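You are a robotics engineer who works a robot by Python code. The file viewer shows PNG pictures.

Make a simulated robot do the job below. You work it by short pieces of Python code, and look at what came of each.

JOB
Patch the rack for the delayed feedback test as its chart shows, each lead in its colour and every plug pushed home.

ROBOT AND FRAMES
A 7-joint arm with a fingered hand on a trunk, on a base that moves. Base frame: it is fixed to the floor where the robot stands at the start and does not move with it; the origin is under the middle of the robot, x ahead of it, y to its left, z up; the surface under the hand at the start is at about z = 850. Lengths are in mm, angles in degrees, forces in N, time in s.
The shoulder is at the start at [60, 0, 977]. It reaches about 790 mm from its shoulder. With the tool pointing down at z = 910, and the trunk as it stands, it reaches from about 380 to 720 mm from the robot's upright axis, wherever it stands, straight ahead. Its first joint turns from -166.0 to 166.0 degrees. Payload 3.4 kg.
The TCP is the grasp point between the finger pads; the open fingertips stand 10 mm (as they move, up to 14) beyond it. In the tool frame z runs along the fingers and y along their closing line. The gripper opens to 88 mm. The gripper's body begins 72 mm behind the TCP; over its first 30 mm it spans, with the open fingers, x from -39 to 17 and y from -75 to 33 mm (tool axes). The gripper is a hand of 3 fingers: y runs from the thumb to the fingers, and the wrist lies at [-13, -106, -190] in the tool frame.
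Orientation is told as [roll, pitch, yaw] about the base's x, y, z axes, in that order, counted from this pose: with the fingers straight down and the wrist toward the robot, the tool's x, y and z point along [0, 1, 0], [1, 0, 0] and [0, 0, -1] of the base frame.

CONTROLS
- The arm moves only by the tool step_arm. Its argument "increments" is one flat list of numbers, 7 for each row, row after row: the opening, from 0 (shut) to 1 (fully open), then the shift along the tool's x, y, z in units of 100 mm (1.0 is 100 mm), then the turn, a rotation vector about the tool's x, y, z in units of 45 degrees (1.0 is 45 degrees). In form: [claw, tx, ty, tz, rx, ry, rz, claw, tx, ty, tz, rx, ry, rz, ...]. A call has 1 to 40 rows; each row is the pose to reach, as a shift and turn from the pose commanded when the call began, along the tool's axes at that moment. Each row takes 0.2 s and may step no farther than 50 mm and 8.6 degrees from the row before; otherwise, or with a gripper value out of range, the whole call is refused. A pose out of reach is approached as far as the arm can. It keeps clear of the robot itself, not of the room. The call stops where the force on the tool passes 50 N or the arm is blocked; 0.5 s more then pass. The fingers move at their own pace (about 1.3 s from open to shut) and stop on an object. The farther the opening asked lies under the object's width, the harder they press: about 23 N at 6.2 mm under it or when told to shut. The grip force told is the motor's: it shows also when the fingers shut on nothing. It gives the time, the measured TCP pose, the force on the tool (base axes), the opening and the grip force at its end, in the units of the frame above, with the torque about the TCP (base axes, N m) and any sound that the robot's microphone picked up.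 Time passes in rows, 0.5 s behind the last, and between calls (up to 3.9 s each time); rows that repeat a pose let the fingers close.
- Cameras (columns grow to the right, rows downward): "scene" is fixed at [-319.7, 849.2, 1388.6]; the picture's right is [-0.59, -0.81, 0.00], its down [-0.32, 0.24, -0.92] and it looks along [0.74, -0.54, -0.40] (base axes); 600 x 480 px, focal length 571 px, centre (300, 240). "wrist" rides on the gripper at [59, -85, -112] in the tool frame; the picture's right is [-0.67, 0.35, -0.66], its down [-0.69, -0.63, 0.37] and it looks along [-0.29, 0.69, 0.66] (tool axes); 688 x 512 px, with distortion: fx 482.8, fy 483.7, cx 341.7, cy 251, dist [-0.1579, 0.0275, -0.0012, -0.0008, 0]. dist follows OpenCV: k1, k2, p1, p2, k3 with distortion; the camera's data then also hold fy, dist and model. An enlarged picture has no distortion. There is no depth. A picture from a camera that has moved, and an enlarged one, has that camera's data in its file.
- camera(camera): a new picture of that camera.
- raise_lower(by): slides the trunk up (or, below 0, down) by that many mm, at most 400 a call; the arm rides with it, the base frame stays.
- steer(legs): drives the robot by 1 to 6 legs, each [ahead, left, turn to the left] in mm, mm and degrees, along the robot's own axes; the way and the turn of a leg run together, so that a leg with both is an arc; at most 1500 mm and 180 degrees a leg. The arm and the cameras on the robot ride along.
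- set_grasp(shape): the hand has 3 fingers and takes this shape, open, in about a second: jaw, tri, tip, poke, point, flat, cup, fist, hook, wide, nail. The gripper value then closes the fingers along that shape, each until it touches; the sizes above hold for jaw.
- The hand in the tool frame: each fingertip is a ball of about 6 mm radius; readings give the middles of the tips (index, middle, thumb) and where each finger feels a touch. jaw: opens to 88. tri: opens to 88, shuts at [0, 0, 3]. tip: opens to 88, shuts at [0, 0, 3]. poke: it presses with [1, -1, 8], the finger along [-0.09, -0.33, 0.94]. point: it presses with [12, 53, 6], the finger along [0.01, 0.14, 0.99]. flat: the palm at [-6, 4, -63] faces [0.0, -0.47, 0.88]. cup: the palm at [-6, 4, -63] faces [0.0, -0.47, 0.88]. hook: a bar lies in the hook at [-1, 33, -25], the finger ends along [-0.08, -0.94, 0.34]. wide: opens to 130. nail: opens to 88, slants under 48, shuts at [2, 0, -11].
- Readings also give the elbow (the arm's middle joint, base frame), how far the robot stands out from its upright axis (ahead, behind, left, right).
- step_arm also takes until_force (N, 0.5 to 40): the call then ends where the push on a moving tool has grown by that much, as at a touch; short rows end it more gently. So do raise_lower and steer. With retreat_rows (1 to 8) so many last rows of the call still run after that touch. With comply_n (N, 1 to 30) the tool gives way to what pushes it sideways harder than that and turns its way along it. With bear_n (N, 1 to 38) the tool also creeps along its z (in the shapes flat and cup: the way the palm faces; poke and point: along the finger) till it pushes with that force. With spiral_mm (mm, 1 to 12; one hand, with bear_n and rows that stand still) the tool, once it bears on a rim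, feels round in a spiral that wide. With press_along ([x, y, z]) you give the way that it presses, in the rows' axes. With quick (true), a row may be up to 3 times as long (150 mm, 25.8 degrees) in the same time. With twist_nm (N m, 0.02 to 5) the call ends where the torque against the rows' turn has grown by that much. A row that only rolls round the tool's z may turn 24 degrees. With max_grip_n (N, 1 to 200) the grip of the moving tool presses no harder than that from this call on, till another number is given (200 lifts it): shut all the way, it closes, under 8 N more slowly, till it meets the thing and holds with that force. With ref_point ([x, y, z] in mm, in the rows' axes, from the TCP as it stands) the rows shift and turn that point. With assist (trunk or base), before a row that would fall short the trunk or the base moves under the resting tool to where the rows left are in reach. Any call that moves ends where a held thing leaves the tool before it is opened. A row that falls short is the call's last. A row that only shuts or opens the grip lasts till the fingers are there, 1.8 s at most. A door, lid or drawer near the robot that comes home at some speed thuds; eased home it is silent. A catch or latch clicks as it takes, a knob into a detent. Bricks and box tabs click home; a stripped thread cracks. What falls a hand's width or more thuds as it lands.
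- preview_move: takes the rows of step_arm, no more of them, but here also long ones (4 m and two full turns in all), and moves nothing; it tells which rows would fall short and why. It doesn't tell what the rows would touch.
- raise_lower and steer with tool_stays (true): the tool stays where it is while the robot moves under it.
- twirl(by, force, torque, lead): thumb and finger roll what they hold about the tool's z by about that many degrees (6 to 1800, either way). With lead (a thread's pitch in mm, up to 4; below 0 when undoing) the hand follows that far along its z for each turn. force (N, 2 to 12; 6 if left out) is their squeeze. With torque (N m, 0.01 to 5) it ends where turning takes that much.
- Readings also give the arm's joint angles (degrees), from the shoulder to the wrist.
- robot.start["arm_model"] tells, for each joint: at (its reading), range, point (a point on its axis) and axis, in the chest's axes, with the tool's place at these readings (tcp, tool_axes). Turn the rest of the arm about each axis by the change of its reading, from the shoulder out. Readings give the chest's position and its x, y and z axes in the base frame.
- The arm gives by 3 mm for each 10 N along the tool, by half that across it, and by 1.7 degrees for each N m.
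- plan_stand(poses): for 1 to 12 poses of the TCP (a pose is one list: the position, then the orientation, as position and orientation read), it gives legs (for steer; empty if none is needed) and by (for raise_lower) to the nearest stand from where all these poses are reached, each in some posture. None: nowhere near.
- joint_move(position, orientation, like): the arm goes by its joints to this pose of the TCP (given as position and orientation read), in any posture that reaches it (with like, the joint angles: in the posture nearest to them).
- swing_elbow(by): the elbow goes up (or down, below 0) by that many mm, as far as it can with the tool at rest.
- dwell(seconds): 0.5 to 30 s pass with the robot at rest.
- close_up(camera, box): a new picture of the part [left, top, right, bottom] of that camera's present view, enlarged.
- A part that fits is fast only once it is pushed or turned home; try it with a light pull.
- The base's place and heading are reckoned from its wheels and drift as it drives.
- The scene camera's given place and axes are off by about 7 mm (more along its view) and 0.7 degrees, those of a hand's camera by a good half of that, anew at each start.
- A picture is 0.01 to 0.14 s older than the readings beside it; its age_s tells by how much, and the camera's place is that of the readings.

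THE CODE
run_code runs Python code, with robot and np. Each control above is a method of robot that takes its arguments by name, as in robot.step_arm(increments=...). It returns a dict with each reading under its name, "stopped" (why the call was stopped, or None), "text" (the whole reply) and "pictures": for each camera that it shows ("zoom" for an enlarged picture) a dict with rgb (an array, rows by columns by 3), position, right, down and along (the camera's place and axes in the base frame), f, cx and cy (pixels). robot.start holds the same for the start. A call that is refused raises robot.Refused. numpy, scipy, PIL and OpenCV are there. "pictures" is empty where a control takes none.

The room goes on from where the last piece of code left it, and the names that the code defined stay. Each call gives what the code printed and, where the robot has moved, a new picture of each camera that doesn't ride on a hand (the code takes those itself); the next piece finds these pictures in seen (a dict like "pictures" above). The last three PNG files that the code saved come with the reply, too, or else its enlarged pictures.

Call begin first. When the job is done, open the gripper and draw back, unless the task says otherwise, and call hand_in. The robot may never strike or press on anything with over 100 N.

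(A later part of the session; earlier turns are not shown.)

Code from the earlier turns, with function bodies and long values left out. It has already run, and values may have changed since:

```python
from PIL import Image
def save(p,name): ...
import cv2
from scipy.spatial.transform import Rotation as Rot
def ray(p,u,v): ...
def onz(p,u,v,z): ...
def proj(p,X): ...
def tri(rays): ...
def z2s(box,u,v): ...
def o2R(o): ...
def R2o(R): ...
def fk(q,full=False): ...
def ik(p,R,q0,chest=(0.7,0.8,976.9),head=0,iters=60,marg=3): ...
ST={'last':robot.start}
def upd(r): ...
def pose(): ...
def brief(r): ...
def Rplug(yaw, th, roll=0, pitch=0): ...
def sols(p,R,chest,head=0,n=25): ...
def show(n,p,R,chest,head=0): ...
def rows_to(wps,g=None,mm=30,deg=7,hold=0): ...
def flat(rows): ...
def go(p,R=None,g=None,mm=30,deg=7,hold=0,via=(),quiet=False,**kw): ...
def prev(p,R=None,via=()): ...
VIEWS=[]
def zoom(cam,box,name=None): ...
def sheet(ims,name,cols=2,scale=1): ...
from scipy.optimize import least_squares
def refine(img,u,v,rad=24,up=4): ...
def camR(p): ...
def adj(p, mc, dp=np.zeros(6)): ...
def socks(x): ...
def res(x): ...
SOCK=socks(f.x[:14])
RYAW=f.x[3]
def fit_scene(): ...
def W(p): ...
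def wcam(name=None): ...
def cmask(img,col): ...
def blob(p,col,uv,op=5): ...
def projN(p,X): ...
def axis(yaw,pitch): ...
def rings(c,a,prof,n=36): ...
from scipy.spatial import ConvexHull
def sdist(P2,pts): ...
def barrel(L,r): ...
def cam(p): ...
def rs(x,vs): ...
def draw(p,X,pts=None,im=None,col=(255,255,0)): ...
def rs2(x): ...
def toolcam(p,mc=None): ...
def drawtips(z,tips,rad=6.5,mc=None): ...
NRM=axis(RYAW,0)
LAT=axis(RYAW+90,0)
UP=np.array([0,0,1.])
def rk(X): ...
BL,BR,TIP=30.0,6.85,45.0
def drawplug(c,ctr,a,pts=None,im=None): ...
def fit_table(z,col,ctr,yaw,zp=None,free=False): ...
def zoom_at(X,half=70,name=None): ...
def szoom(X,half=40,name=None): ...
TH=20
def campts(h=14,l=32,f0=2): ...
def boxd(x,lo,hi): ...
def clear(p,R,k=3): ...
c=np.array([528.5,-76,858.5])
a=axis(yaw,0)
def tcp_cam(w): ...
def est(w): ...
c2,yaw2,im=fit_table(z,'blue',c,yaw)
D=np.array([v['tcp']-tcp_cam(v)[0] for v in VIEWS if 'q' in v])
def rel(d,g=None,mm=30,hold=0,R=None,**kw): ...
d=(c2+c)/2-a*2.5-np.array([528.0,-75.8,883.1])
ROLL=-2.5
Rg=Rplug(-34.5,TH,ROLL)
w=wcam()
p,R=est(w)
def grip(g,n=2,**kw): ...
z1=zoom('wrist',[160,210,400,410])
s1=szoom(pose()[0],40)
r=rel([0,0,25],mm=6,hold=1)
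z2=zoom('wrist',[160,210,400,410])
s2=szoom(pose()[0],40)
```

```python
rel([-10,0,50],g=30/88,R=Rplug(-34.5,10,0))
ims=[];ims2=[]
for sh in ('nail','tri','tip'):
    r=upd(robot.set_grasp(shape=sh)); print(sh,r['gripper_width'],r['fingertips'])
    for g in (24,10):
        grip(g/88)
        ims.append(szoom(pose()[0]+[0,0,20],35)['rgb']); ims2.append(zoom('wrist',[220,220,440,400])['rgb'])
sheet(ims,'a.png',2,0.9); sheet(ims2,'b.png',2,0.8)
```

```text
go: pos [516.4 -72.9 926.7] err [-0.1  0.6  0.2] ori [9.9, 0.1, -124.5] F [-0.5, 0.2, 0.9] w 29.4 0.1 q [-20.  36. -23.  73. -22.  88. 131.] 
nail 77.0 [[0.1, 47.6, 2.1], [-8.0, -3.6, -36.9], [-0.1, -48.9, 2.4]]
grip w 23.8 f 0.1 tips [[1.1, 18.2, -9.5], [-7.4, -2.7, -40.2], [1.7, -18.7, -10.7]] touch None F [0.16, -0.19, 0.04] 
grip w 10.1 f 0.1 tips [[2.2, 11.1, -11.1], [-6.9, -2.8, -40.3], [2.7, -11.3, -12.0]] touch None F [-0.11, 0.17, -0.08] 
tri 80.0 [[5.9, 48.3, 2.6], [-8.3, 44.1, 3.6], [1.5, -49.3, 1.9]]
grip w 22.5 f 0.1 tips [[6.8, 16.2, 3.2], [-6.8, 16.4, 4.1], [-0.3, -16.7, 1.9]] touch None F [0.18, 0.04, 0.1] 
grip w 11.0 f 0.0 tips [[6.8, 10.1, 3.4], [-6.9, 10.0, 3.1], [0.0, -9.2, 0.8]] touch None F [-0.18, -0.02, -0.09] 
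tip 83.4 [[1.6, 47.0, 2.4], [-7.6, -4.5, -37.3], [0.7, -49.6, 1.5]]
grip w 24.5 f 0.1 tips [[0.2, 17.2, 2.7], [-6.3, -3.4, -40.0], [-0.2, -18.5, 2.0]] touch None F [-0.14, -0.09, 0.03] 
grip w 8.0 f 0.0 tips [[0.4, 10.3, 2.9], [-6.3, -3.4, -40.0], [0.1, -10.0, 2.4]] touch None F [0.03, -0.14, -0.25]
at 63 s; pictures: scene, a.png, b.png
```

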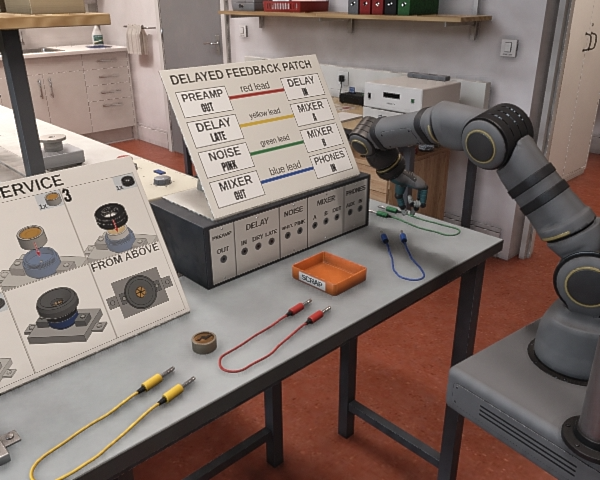

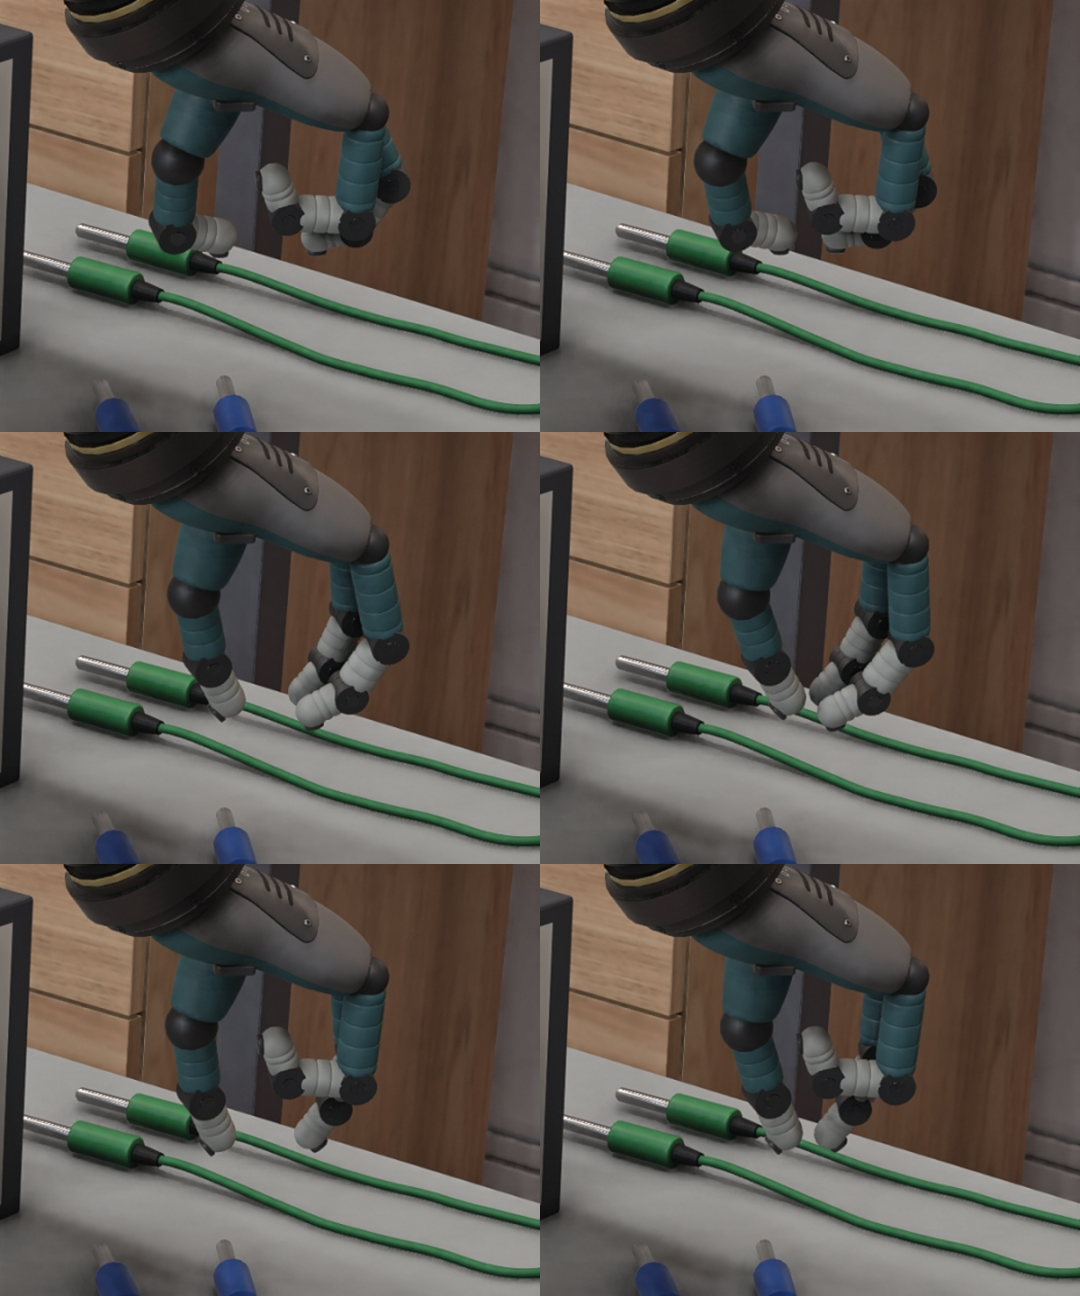

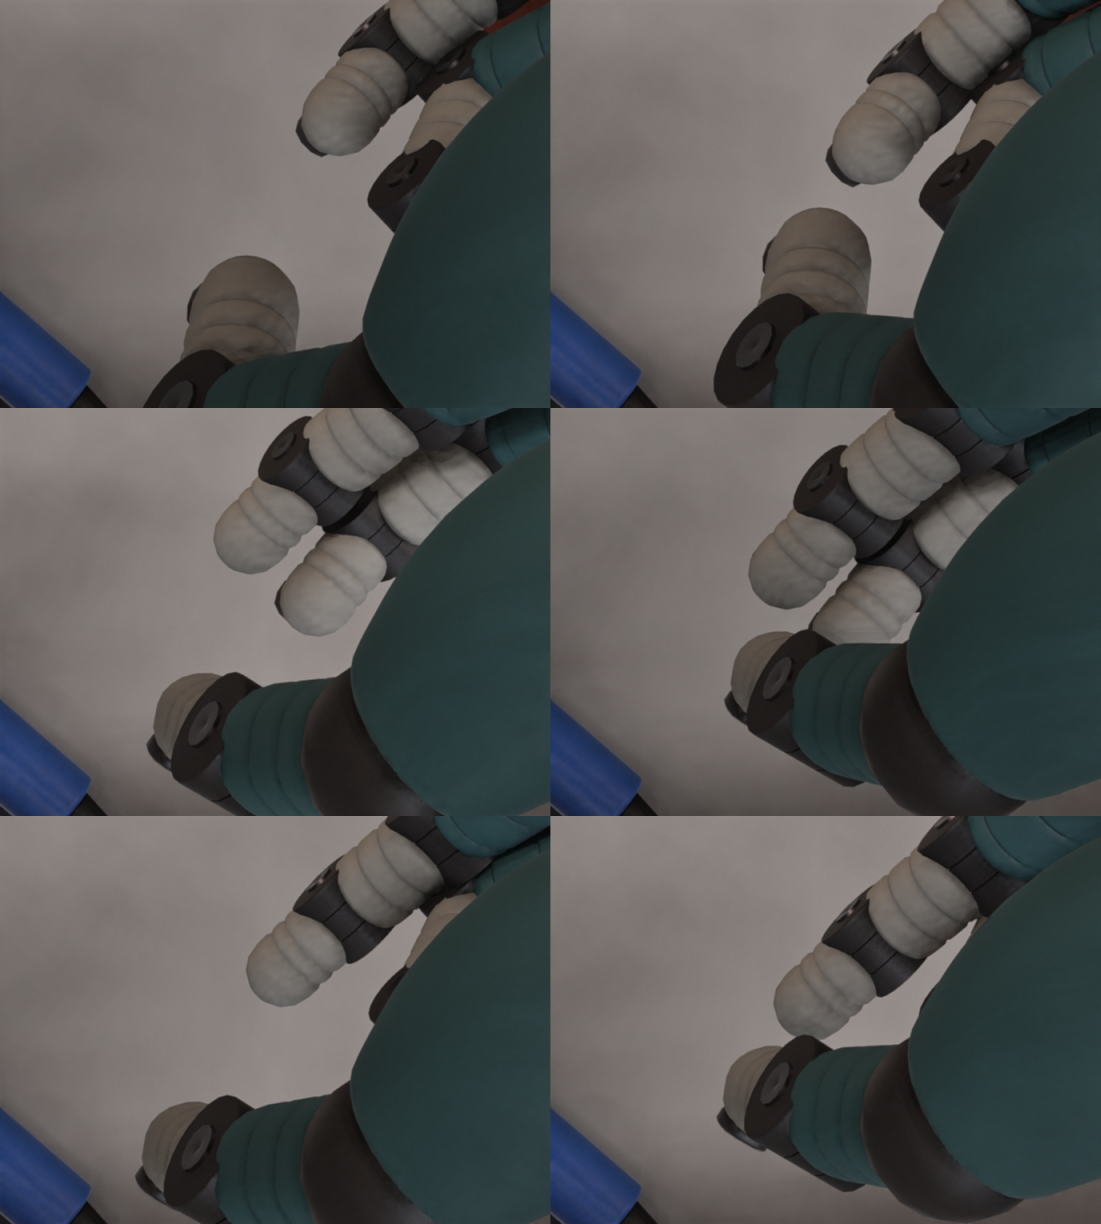

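```python
grip(24/88)
c=np.array([529.5,-75.5,857]); yaw=-34.7; a=axis(yaw,0)
TH=22
Rg=Rplug(yaw,TH,0)
go(c-a*18+[0,0,30],Rg,hold=1)
ZP=857.0
z=zoom_at(c+a*10,80); c,yaw,im=fit_table(z,'blue',c,yaw); Image.fromarray(im).save('a.png')
p,R=est(VIEWS[-1])
PINCH=np.array([0.2,0,2.6])
a=axis(yaw,0); Rg=Rplug(yaw,TH,0)
tgt=c-a*3-Rg@PINCH
d=tgt+[0,0,9]-p
rel(d*[1,1,0],R=Rg); rel([0,0,d[2]])
r=rel([0,0,-12],mm=0.8,until_force=2.5); print(r['fingertips'],r.get('touch'))
w=wcam(); p,R=est(w)
print('tip heights',[(p+R@np.array(t))[2].round(1) for t in r['fingertips']], [(p+R@np.array(t))[2].round(1) for t in r.get('touch') or [] if t is not None])
z=zoom('wrist',[160,210,400,410]);s=szoom(pose()[0],40); sheet([z['rgb'],s['rgb']],'b.png')
```

```text
grip w 21.3 f 0.1 tips [[-0.2, 16.6, 3.6], [-6.3, -3.4, -40.0], [0.0, -17.7, 2.8]] touch None F [0.06, 0.28, 0.16] 
go: pos [514.  -65.3 886.8] err [-0.7  -0.05 -0.2 ] ori [22.0, 0.2, -124.7] F [0.3, -0.3, -0.5] w 21.3 0.0 q [-28.  34. -25.  88. -28.  74. 148.] 
plug [530.5  -76.88 856.99] yaw -40.6 pitch 0.0 res 0.66
tcp read [514.  -65.3 886.8] cam [517.17 -65.1  887.14] fk [517.06 -65.38 887.18]
go: pos [527.5 -73.4 886.1] err [ 3.34  0.97 -0.7 ] ori [22.2, -0.4, -130.6] F [1.2, 0.6, -0.3] w 21.3 0.0 q [-25.  39. -26.  80. -25.  79. 149.] 
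go: pos [525.6 -73.1 866.1] err [-1.9   0.3  -1.18] ori [22.2, -0.4, -130.6] F [0.7, -0.2, 0.5] w 21.3 0.1 q [-25.  41. -25.  81. -25.  77. 150.] 
go: pos [524.3 -74.4 859.8] err [-1.3 -1.3  5.7] ori [22.2, -0.4, -130.6] F [-0.4, 0.2, 1.3] w 22.4 0.1 q [-25.  41. -25.  81. -25.  76. 151.] stopped in row 13: the force on the tool changed by as much as was asked; the commanded pose now lies on the row's line, as far along as the tool got
[[-0.2, 16.6, 3.6], [-6.3, -3.4, -40.0], [0.1, -18.4, 1.8]] [None, None, [-5.2, -19.4, 9.8]]
tcp read [524.3 -74.4 859.8] cam [525.03 -74.81 860.03] fk [527.12 -75.58 860.98]
tip heights [np.float64(856.7), np.float64(894.7), np.float64(858.3)] [np.float64(848.8)]
at 69 s; pictures: scene, a.png, b.png
```

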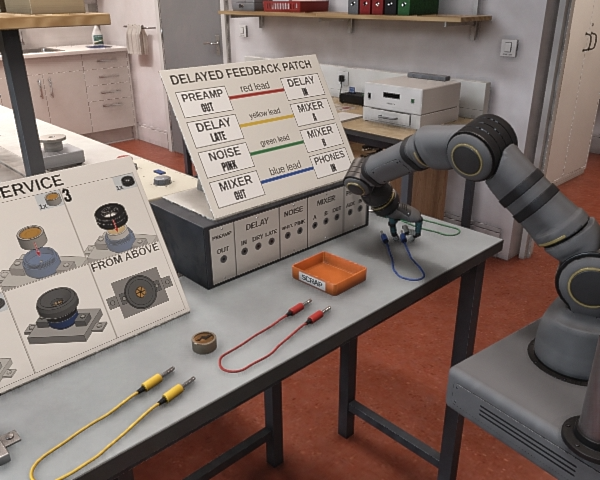

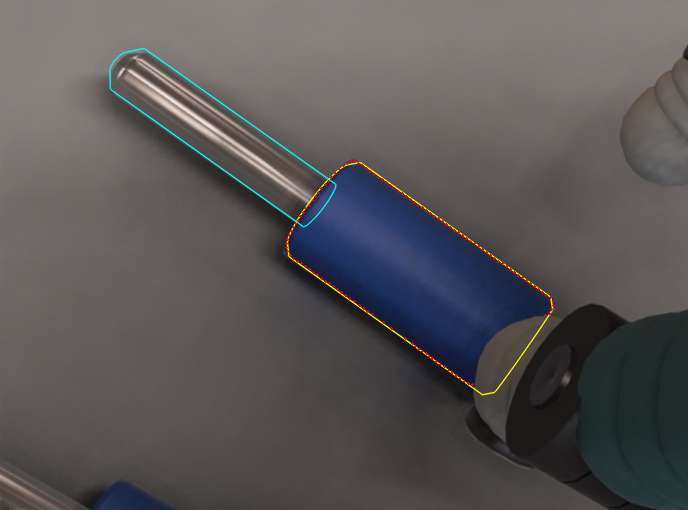

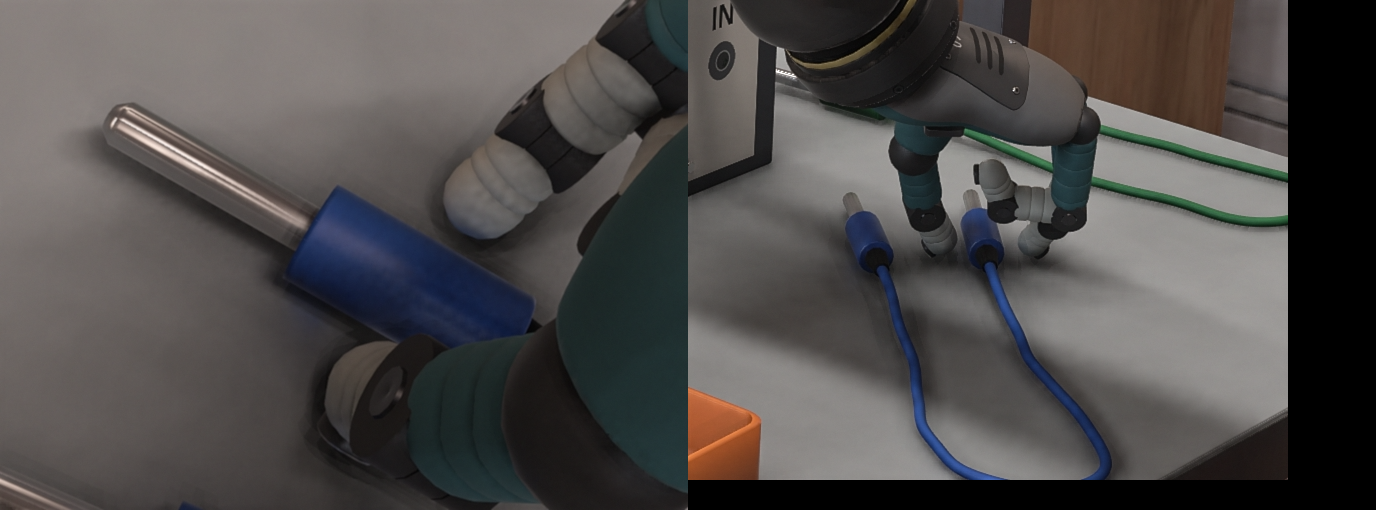

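```python
def dn(): return [float(x) for x in pose()[1].T@np.array([0,0,-1.])]
r=grip(0,n=3,max_grip_n=8,bear_n=3,press_along=dn()); print(r['position'])
z1=zoom('wrist',[160,210,400,410]); s1=szoom(pose()[0],30)
r=rel([0,0,20],mm=5,hold=1); print(r['fingertips'],r.get('touch'))
z2=zoom('wrist',[160,210,400,410]); s2=szoom(pose()[0],30)
sheet([z1['rgb'],s1['rgb'],z2['rgb'],s2['rgb']],'a.png')
```

```text
grip w 8.3 f 8.1 tips [[1.1, 8.1, 3.8], [-7.0, -2.7, -48.0], [-0.8, -12.8, 1.1]] touch [[2.3, 4.9, 3.1], None, [-1.3, -9.7, 5.5]] F [-0.02, 0.19, 2.99] 
[524.1, -74.7, 859.7]
go: pos [525.5 -75.5 879.4] err [ 1.4 -0.8 -0.3] ori [22.2, -0.4, -130.6] F [-0.1, 0.1, 0.5] w 7.8 4.1 q [-25.  40. -26.  80. -25.  78. 149.] 
[[0.8, 9.0, 4.0], [-7.9, -2.9, -46.9], [0.2, -12.6, 3.8]] [[0.7, 5.3, 4.6], None, [0.0, -7.9, 3.2]]
at 73 s; pictures: scene, a.png
```

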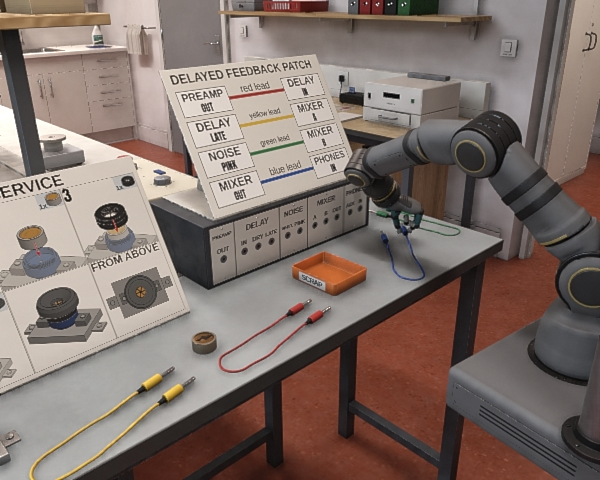

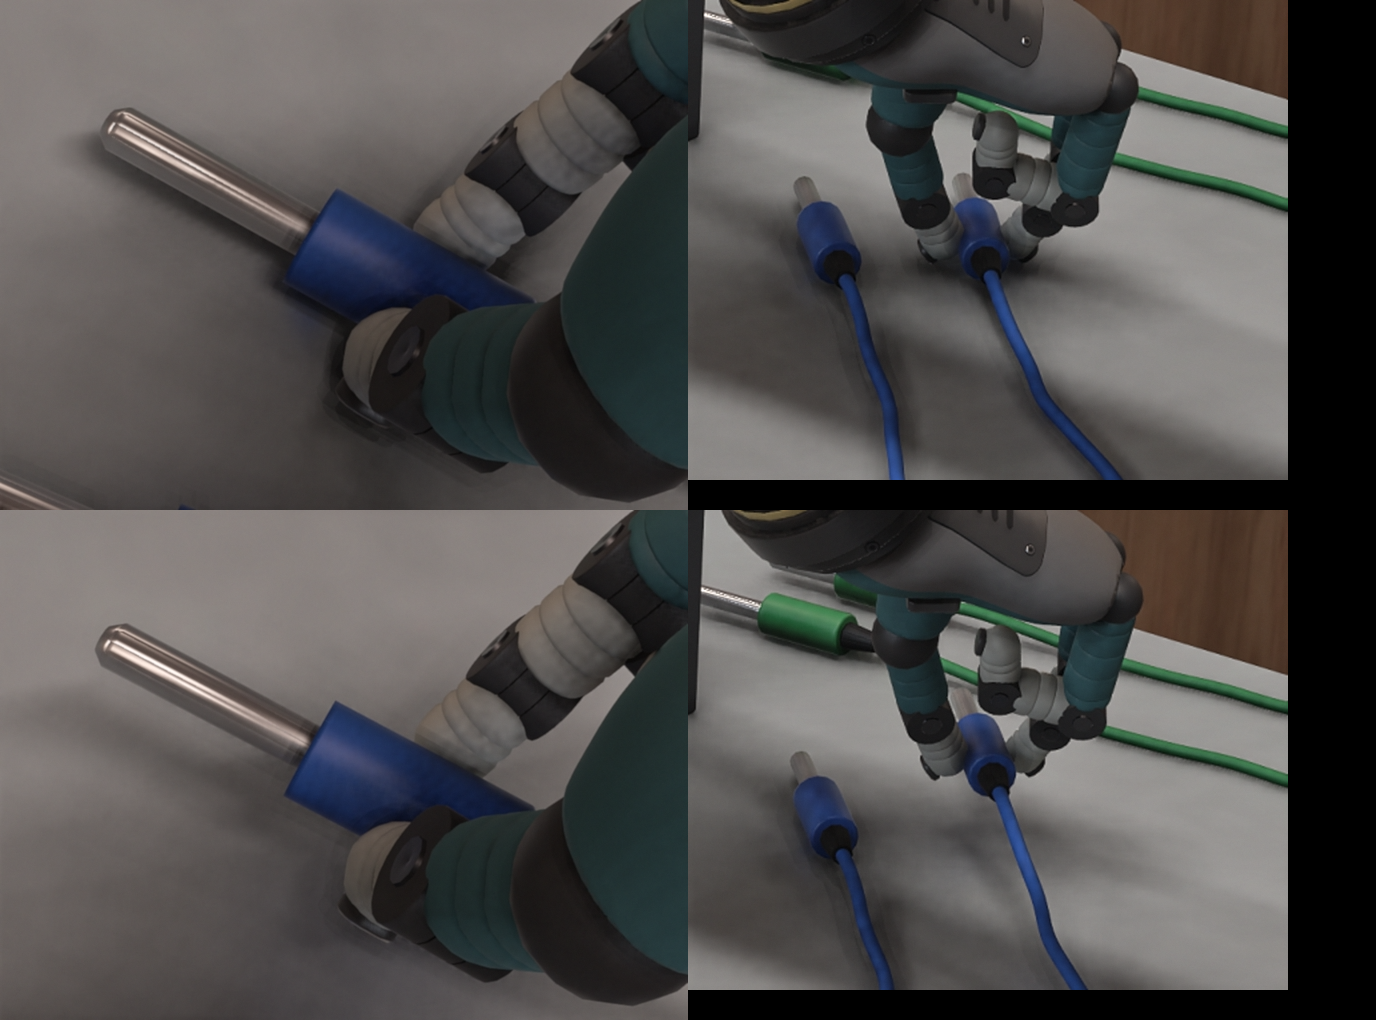

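```python
def inhand(col,z=None,x0=None,show=None):
    z=zoom('wrist',[160,210,400,410]) if z is None else z
    c=toolcam(z); x0=np.array([3,-1.5,4,0,TH]) if x0 is None else x0
    def ax(x): # x[3]: yaw toward tool +y, x[4]: tilt toward tool +z
        return axis(x[3],x[4])
    pts=blob(z,col,proj(c,x0[:3]+ax(x0)*8))
    def rs(x):
        return np.r_[sdist(projN(c,rings(x[:3],ax(x),barrel(BL,BR))),pts)+0.5,(x[:3]-x0[:3])*0.2,(x[3:]-x0[3:])*0.1]
    f=least_squares(rs,x0,loss='soft_l1'); x=f.x
    print('inhand',x,'res %.2f'%np.abs(f.fun).mean())
    return x,drawplug(c,x[:3],ax(x),pts),z
ims=[]
x,im,_=inhand('blue',z2); ims.append(im)
for F in (12,18,200):
    r=grip(0,n=5,max_grip_n=F)
    x,im,_=inhand('blue'); ims.append(im)
sheet(ims,'a.png')
```

```text
inhand [ 1.04  0.17  6.73 -3.06 19.33] res 2.89
grip w 7.1 f 5.3 tips [[0.8, 9.0, 4.0], [-7.3, -2.9, -47.4], [1.0, -13.2, 3.4]] touch [[1.3, 5.2, 4.3], None, [-0.2, -9.0, 4.0]] F [0.23, 0.1, -0.11] 
inhand [ 1.37  0.44  7.28 -1.51 17.43] res 2.53
grip w 8.3 f 7.7 tips [[2.8, 8.4, 3.8], [-7.9, -2.1, -48.9], [1.1, -12.3, 2.4]] touch [[1.7, 5.2, 4.2], None, [-0.4, -8.0, 2.9]] F [0.11, -0.15, -0.05] 
inhand [ 1.63  0.25  6.48 -2.47 18.77] res 2.97
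grip w 8.0 f 10.2 tips [[0.8, 9.1, 4.9], [-7.9, -2.1, -48.9], [1.1, -12.3, 2.4]] touch [[-0.3, 5.7, 3.6], None, [-0.5, -8.0, 2.9]] F [0.04, 0.15, -0.18] 
inhand [ 1.22  0.75  6.93 -1.44 16.98] res 2.71
at 76 s; pictures: scene, a.png
```

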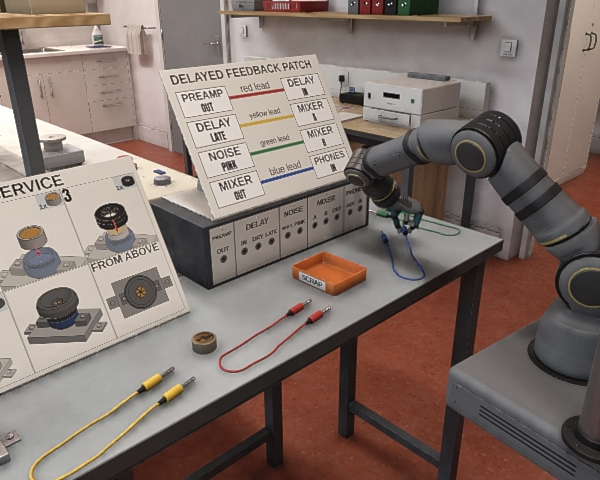

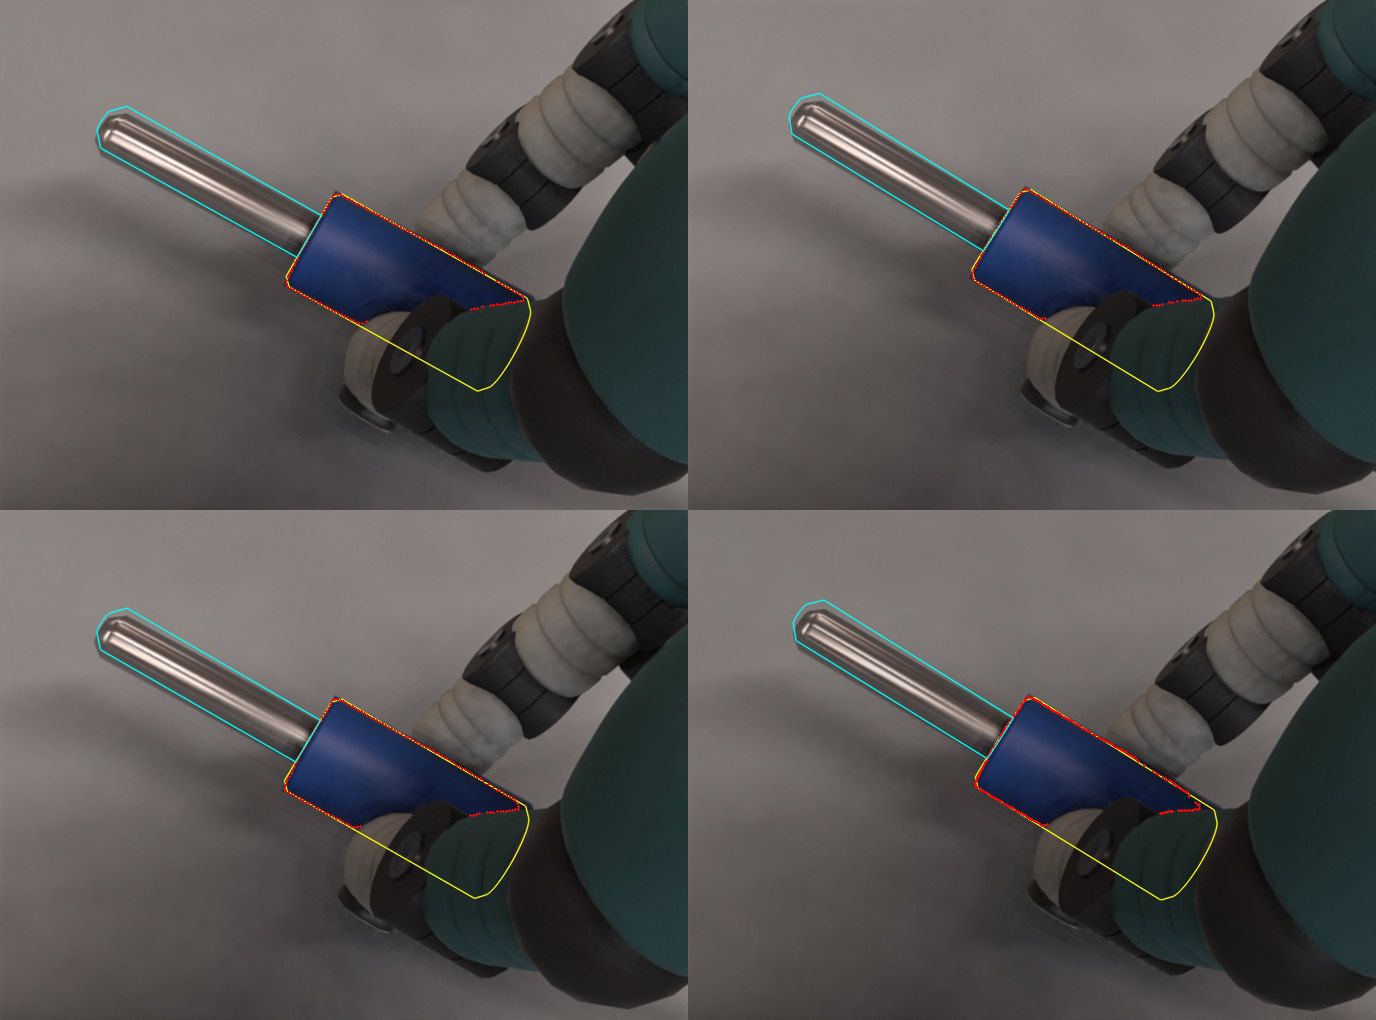

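```python
def barrel(L,r): return [(-L/2,r-0.6),(-L/2+0.6,r),(L/2-0.6,r),(L/2,r-0.6)]
def Rins(xh,roll=0):
    # tool orientation that points the held plug along the rack's normal
    a=axis(xh[3],xh[4]); y=np.array([0,1.,0]); y=y-a*(a@y); y/=np.linalg.norm(y)
    T=np.array([a,-y,np.cross(a,-y)]).T   # plug frame in tool axes: ahead, left, up
    return Rot.from_euler('ZX',[RYAW,roll],degrees=True).as_matrix()@T.T
def tip_t(xh): return xh[:3]+axis(xh[3],xh[4])*TIP
XH=np.array([1.5,-1.5,4.5,-2,20.])
Ri=Rins(XH); print(R2o(Ri))
tg=SOCK['P_IN']-NRM*25-Ri@tip_t(XH); print(tg,clear(tg,Ri),clear(tg+NRM*55,Ri))
rel([0,0,50])
go(tg-NRM*20+[0,0,20],Ri,mm=20,deg=5)
r=go(tg,Ri,hold=1); print(r['fingertips'],r.get('touch'))
w=wcam('c.png')
zw=zoom('wrist',[90,170,370,390]); zs=szoom(SOCK['P_IN']-NRM*40,40)
sheet([zw['rgb'],zs['rgb']],'a.png')
```

```text
[ 20.01   0.   -85.07]
[571.89 -52.77 909.4 ] [(59.8, 'idx'), (61.8, 'idx2'), (63.8, 'cam')] [(4.8, 'idx'), (6.8, 'idx2'), (12.2, 'th2')]
go: pos [525.6 -76.6 928.8] err [-0.1 -1.2 -0.7] ori [22.2, -0.4, -130.6] F [0.3, 0.0, -0.2] w 8.0 10.1 q [-25.  36. -27.  77. -26.  84. 145.] 
go: pos [552.9 -53.  930.4] err [0.87 2.14 1.  ] ori [20.1, 0.0, -85.1] F [0.6, -0.6, 0.4] w 8.0 10.2 q [-26.  20. -23.  98. -39.  52. 119.] 
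go: pos [572.5 -52.5 908.2] err [ 0.61  0.27 -1.2 ] ori [19.8, 0.2, -85.1] F [0.3, 0.0, -0.3] w 7.8 10.4 q [-24.  26. -22.  93. -37.  50. 118.] 
[[2.0, 7.8, 4.1], [-7.9, -2.1, -48.9], [-1.9, -12.5, 2.0]] [[1.8, 4.7, 4.6], None, [-0.8, -7.8, 3.1]]
at 81 s; pictures: scene, c.png, a.png
```

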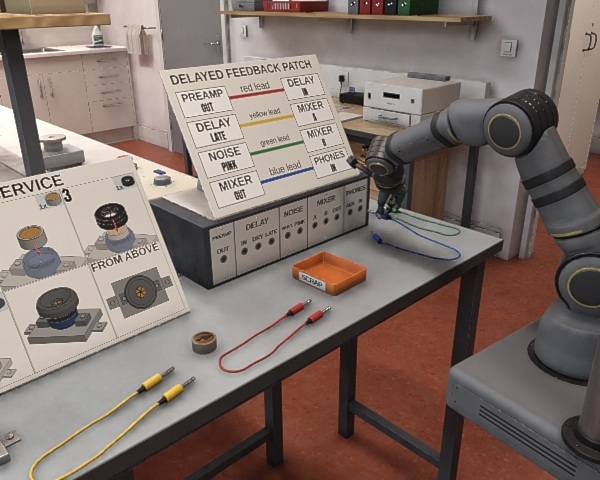

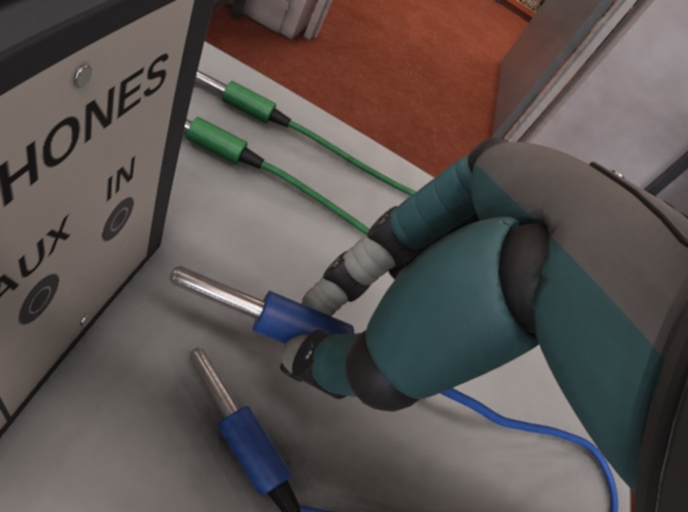

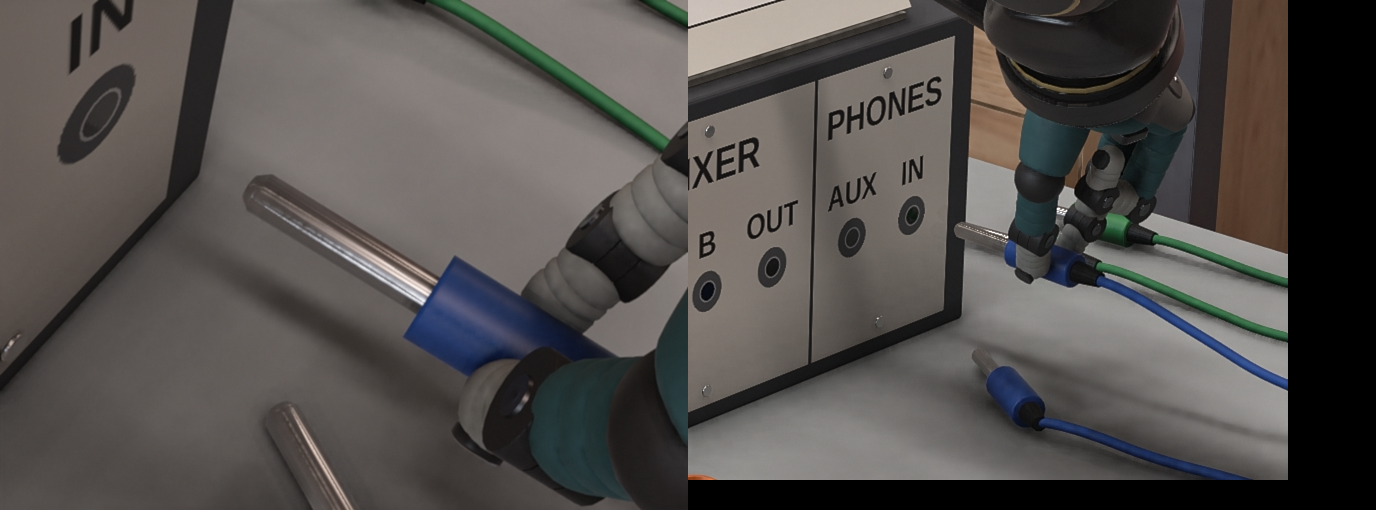

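```python
PIN=[(15,3.05),(43.2,3.05),(44.4,2.2),(45,1.0)]
def sock_in(z,c,n):
    # centre of the socket's ring, found in a picture straightened onto the panel
    k=8;h=16; g=np.arange(-h*k,h*k+1)/k
    L,U=np.meshgrid(-g,-g); X=SOCK[n]+L.reshape(-1,1)*LAT+U.reshape(-1,1)*UP
    uv=projN(c,X).astype(np.float32).reshape(len(g),len(g),2)
    P=cv2.remap(cv2.cvtColor(np.asarray(z['rgb']),cv2.COLOR_RGB2GRAY).astype(np.float32),uv[...,0],uv[...,1],cv2.INTER_CUBIC,borderMode=cv2.BORDER_REPLICATE)
    rr=np.hypot(*np.meshgrid(np.arange(-90,91),np.arange(-90,91)))/k
    T=np.where((rr>6.5)&(rr<8.8),-1.,0)+np.where((rr>9.2)&(rr<11),1.,0); T[T>0]/=(T>0).sum();T[T<0]/=(T<0).sum()
    M=cv2.matchTemplate(P,T.astype(np.float32),cv2.TM_CCORR); j,i=np.unravel_index(M.argmax(),M.shape)
    return -(i+90-h*k)/k*LAT-(j+90-h*k)/k*UP,P
def shifted(c,d):
    q=dict(c); q['position']=c['position']-d; return q
def blobs(p,col,X,op=3):
    m=cv2.morphologyEx(cmask(p['rgb'],col),cv2.MORPH_OPEN,np.ones((op,op),np.uint8))
    P2=projN(p,X); reg=np.zeros_like(m); cv2.fillConvexPoly(reg,np.round(P2[ConvexHull(P2).vertices]).astype(np.int32),1)
    n,lab=cv2.connectedComponents(m); keep=[i for i in range(1,n) if (reg[lab==i].mean()>0.4 and (lab==i).sum()>40)]
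    cs,_=cv2.findContours(np.isin(lab,keep).astype(np.uint8),cv2.RETR_EXTERNAL,cv2.CHAIN_APPROX_NONE)
    pts=np.concatenate([c[:,0,:] for c in cs]); hull=cv2.convexHull(pts); pts=pts.astype(float)
    pts=pts[[cv2.pointPolygonTest(hull,(x,y),True)<1.2 for x,y in pts]]
    return pts[::max(1,len(pts)//100)]
def fit_rel(n,col,zw,zs,tw,ts,xh):
    cw,cs=cam(zw),cam(zs)
    dw,Pw=sock_in(zw,cw,n); ds,Ps=sock_in(zs,cs,n); print('socket offsets wrist',dw,'scene',ds)
    p,R=tcp_cam(zw); cw,cs=shifted(cw,dw),shifted(cs,ds); p=p-dw
    c0=p+R@xh[:3]; a0=R@axis(xh[3],xh[4]); x0=np.r_[c0,np.degrees(np.arctan2(a0[1],a0[0])),np.degrees(np.arcsin(a0[2]))]
    X0=rings(c0,a0,barrel(BL+4,BR+2))
    V=[(cw,blobs(cw,col,X0,5),tw),(cs,blobs(cs,col,X0),ts)]
    def rs(x):
        a=axis(x[3],x[4]); X=rings(x[:3],a,barrel(BL,BR)); o=[]
        for c,pts,t in V:
            o+=list(sdist(projN(c,X),pts)+0.5)
            if t is not None: o+=list(projN(c,[x[:3]+a*(TIP-1)])[0]-t)*6
        return np.array(o)
    f=least_squares(rs,x0,loss='soft_l1'); f=least_squares(rs,f.x,loss='cauchy',f_scale=1.5); x=f.x; a=axis(x[3],x[4])
    t=x[:3]+a*TIP-SOCK[n]; at=R.T@a
    xn=np.r_[R.T@(x[:3]-p),np.degrees(np.arctan2(at[1],at[0])),np.degrees(np.arcsin(at[2]))]
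    e=np.array([t@NRM,t@LAT,t[2]])
    print('tip-socket (ahead,left,up)',e,'yaw err %.1f pitch %.1f'%(x[3]-RYAW,x[4]),'inhand',xn)
    ims=[]
    for c,pts,t_ in V:
        im=drawplug(c,x[:3],a,pts); im=draw(c,rings(SOCK[n],NRM,[(0,9)]),None,im,(0,255,0)); ims.append(im)
    return e,x,xn,ims
e,x,xn,ims=fit_rel('P_IN','blue',zw,zs,(254,192),(271,229),XH); sheet(ims,'a.png')
```

```text
socket offsets wrist [ 0.21 -1.74 -2.88] scene [-0.04  0.37 -0.5 ]
tip-socket (ahead,left,up) [-23.17  -1.4    0.88] yaw err -0.9 pitch 1.2 inhand [ 2.24  0.18  6.65 -1.18 18.64]
at 81 s; pictures: a.png
```

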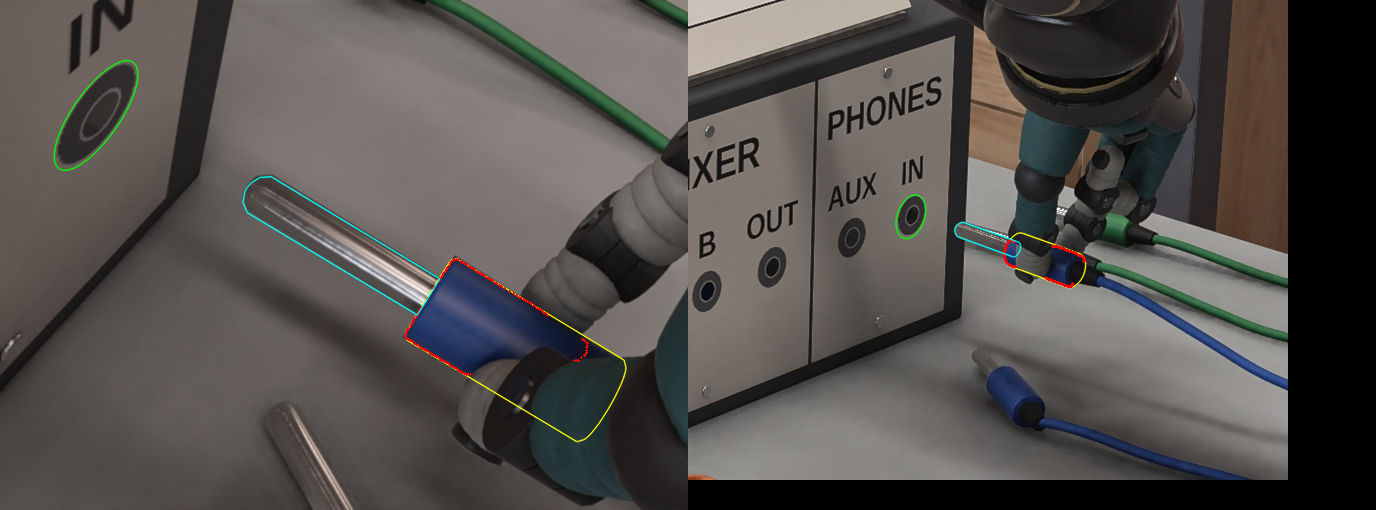

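```python
def correct(e,x,xh,gap,rot=True):
    p,R=pose()
    a=axis(x[3],x[4]); ax_=np.cross(a,NRM); Rc=Rot.from_rotvec(ax_).as_matrix() if rot else np.eye(3)
    t=R@tip_t(xh)
    d=(-gap-e[0])*NRM-e[1]*LAT-e[2]*UP+t-Rc@t
    return go(p+d,Rc@R,mm=10,hold=1)
def look(n,gap=5):
    w=wcam(); uv=proj(cam(w),SOCK[n]-NRM*(gap+20)); u=np.clip(uv[0],125,560); v=np.clip(uv[1],95,415)
    zw=zoom('wrist',[u-125,v-93,u+125,v+93]); zs=szoom(SOCK[n]-NRM*(gap+20),28); return zw,zs
XH=xn
correct(e,x,XH,4)
zw,zs=look('P_IN')
e,x,xn,ims=fit_rel('P_IN','blue',zw,zs,None,None,XH); sheet([zw['rgb'],zs['rgb']]+ims,'a.png')
```

```text
go: pos [589.2 -48.7 908. ] err [-2.35  0.87 -0.32] ori [18.8, 0.2, -83.9] F [-0.9, 0.0, 0.1] w 6.1 10.0 q [-22.  30. -21.  87. -34.  51. 114.] 
socket offsets wrist [-0.24  1.99  3.5 ] scene [ 0.09 -0.74 -0.5 ]
tip-socket (ahead,left,up) [-3.29 -2.5  -2.07] yaw err -3.3 pitch -1.6 inhand [ 3.92 -3.45  0.93  2.67 20.51]
at 82 s; pictures: scene, a.png
```

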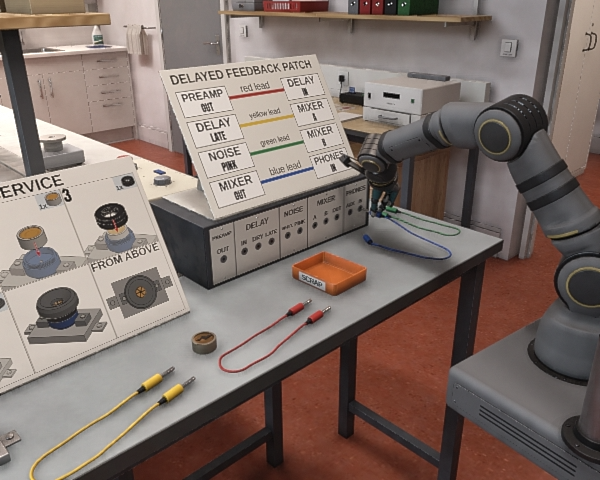

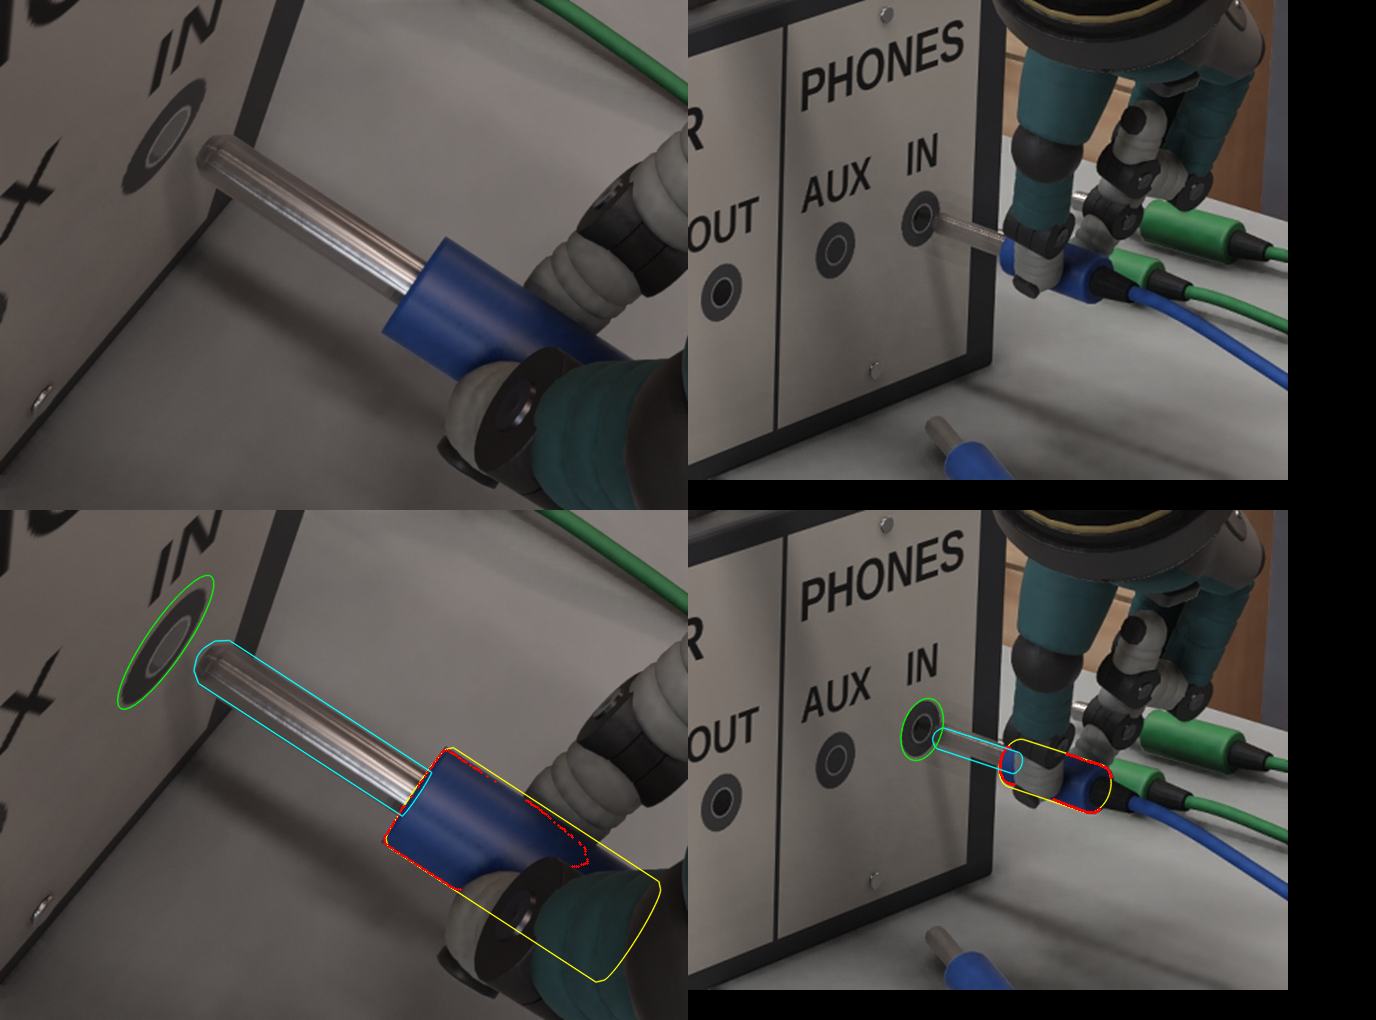

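```python
def cmask(img,col):
    h=cv2.cvtColor(cv2.GaussianBlur(np.asarray(img),(0,0),0.8),cv2.COLOR_RGB2HSV).astype(int);H,Sx,V=h[...,0],h[...,1],h[...,2]
    if col=='blue': m=(H>104)&(H<128)&(Sx>75)&(V>18)
    if col=='green': m=(H>48)&(H<82)&(Sx>70)&(V>16)
    if col=='red': m=((H<6)|(H>172))&(Sx>115)&(V>25)
    if col=='yellow': m=(H>16)&(H<32)&(Sx>110)&(V>35)
    return m.astype(np.uint8)
def perp_shift(c,n,d):
    r=SOCK[n]+d-c['position']; r/=np.linalg.norm(r); return d-r*(d@r),r
def fit_rel(n,col,zw,zs,tw,ts,xh):
    cw,cs=cam(zw),cam(zs)
    dw,rw=perp_shift(cw,n,sock_in(zw,cw,n)[0]); ds,_=perp_shift(cs,n,sock_in(zs,cs,n)[0]); print('socket offsets wrist',dw,'scene',ds)
    p,R=tcp_cam(zw); cw,cs=shifted(cw,dw),shifted(cs,ds); p=p-dw
    c0=p+R@xh[:3]; a0=R@axis(xh[3],xh[4]); x0=np.r_[c0,np.degrees(np.arctan2(a0[1],a0[0])),np.degrees(np.arcsin(a0[2])),0]
    X0=rings(c0,a0,barrel(BL+4,BR+2))
    V=[(cw,blobs(cw,col,X0,5),tw),(cs,blobs(cs,col,X0),ts)]
    def rs(x):
        a=axis(x[3],x[4]); X=rings(x[:3],a,barrel(BL,BR)); o=[]
        for i,(c,pts,t) in enumerate(V):
            if i==0: c=shifted(c,-rw*x[5])
            o+=list((sdist(projN(c,X),pts)+0.3)*(0.6 if i==0 else 1))
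            if t is not None: o+=list((projN(c,[x[:3]+a*(TIP-1)])[0]-t)*(0.5 if i==0 else 1))*10
        return np.r_[o,x[5]*0.5]
    f=least_squares(rs,x0,loss='soft_l1'); f=least_squares(rs,f.x,loss='cauchy',f_scale=1.2); x=f.x; a=axis(x[3],x[4])
    t=x[:3]+a*TIP-SOCK[n]; at=R.T@a
    xn=np.r_[R.T@(x[:3]-p-rw*x[5]),np.degrees(np.arctan2(at[1],at[0])),np.degrees(np.arcsin(at[2]))]
    e=np.array([t@NRM,t@LAT,t[2]])
    print('tip-socket (ahead,left,up)',e,'yaw err %.1f pitch %.1f depth %.1f'%(x[3]-RYAW,x[4],x[5]),'inhand',xn)
    ims=[]
    for i,(c,pts,t_) in enumerate(V):
        if i==0: c=shifted(c,-rw*x[5])
        im=drawplug(c,x[:3],a,pts); im=draw(c,rings(SOCK[n],NRM,[(0,8.5)]),None,im,(0,255,0)); ims.append(im)
    return e,x,xn,ims
e,x,xn,ims=fit_rel('P_IN','blue',zw,zs,None,None,XH)
e,x,xn,ims2=fit_rel('P_IN','blue',zw,zs,(207,151),(248,226),XH); sheet(ims+ims2,'a.png')
```

```text
socket offsets wrist [ 0.93 -0.01  0.35] scene [-0.4  -0.29 -0.25]
tip-socket (ahead,left,up) [-4.45 -1.04  0.69] yaw err -2.9 pitch 0.7 depth -2.5 inhand [ 2.9  -1.05  5.03  2.16 18.25]
socket offsets wrist [ 0.93 -0.01  0.35] scene [-0.4  -0.29 -0.25]
tip-socket (ahead,left,up) [-4.35 -0.11  0.91] yaw err -1.5 pitch 1.1 depth -2.7 inhand [ 2.92 -0.8   5.31  0.69 17.86]
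at 82 s; pictures: a.png
```

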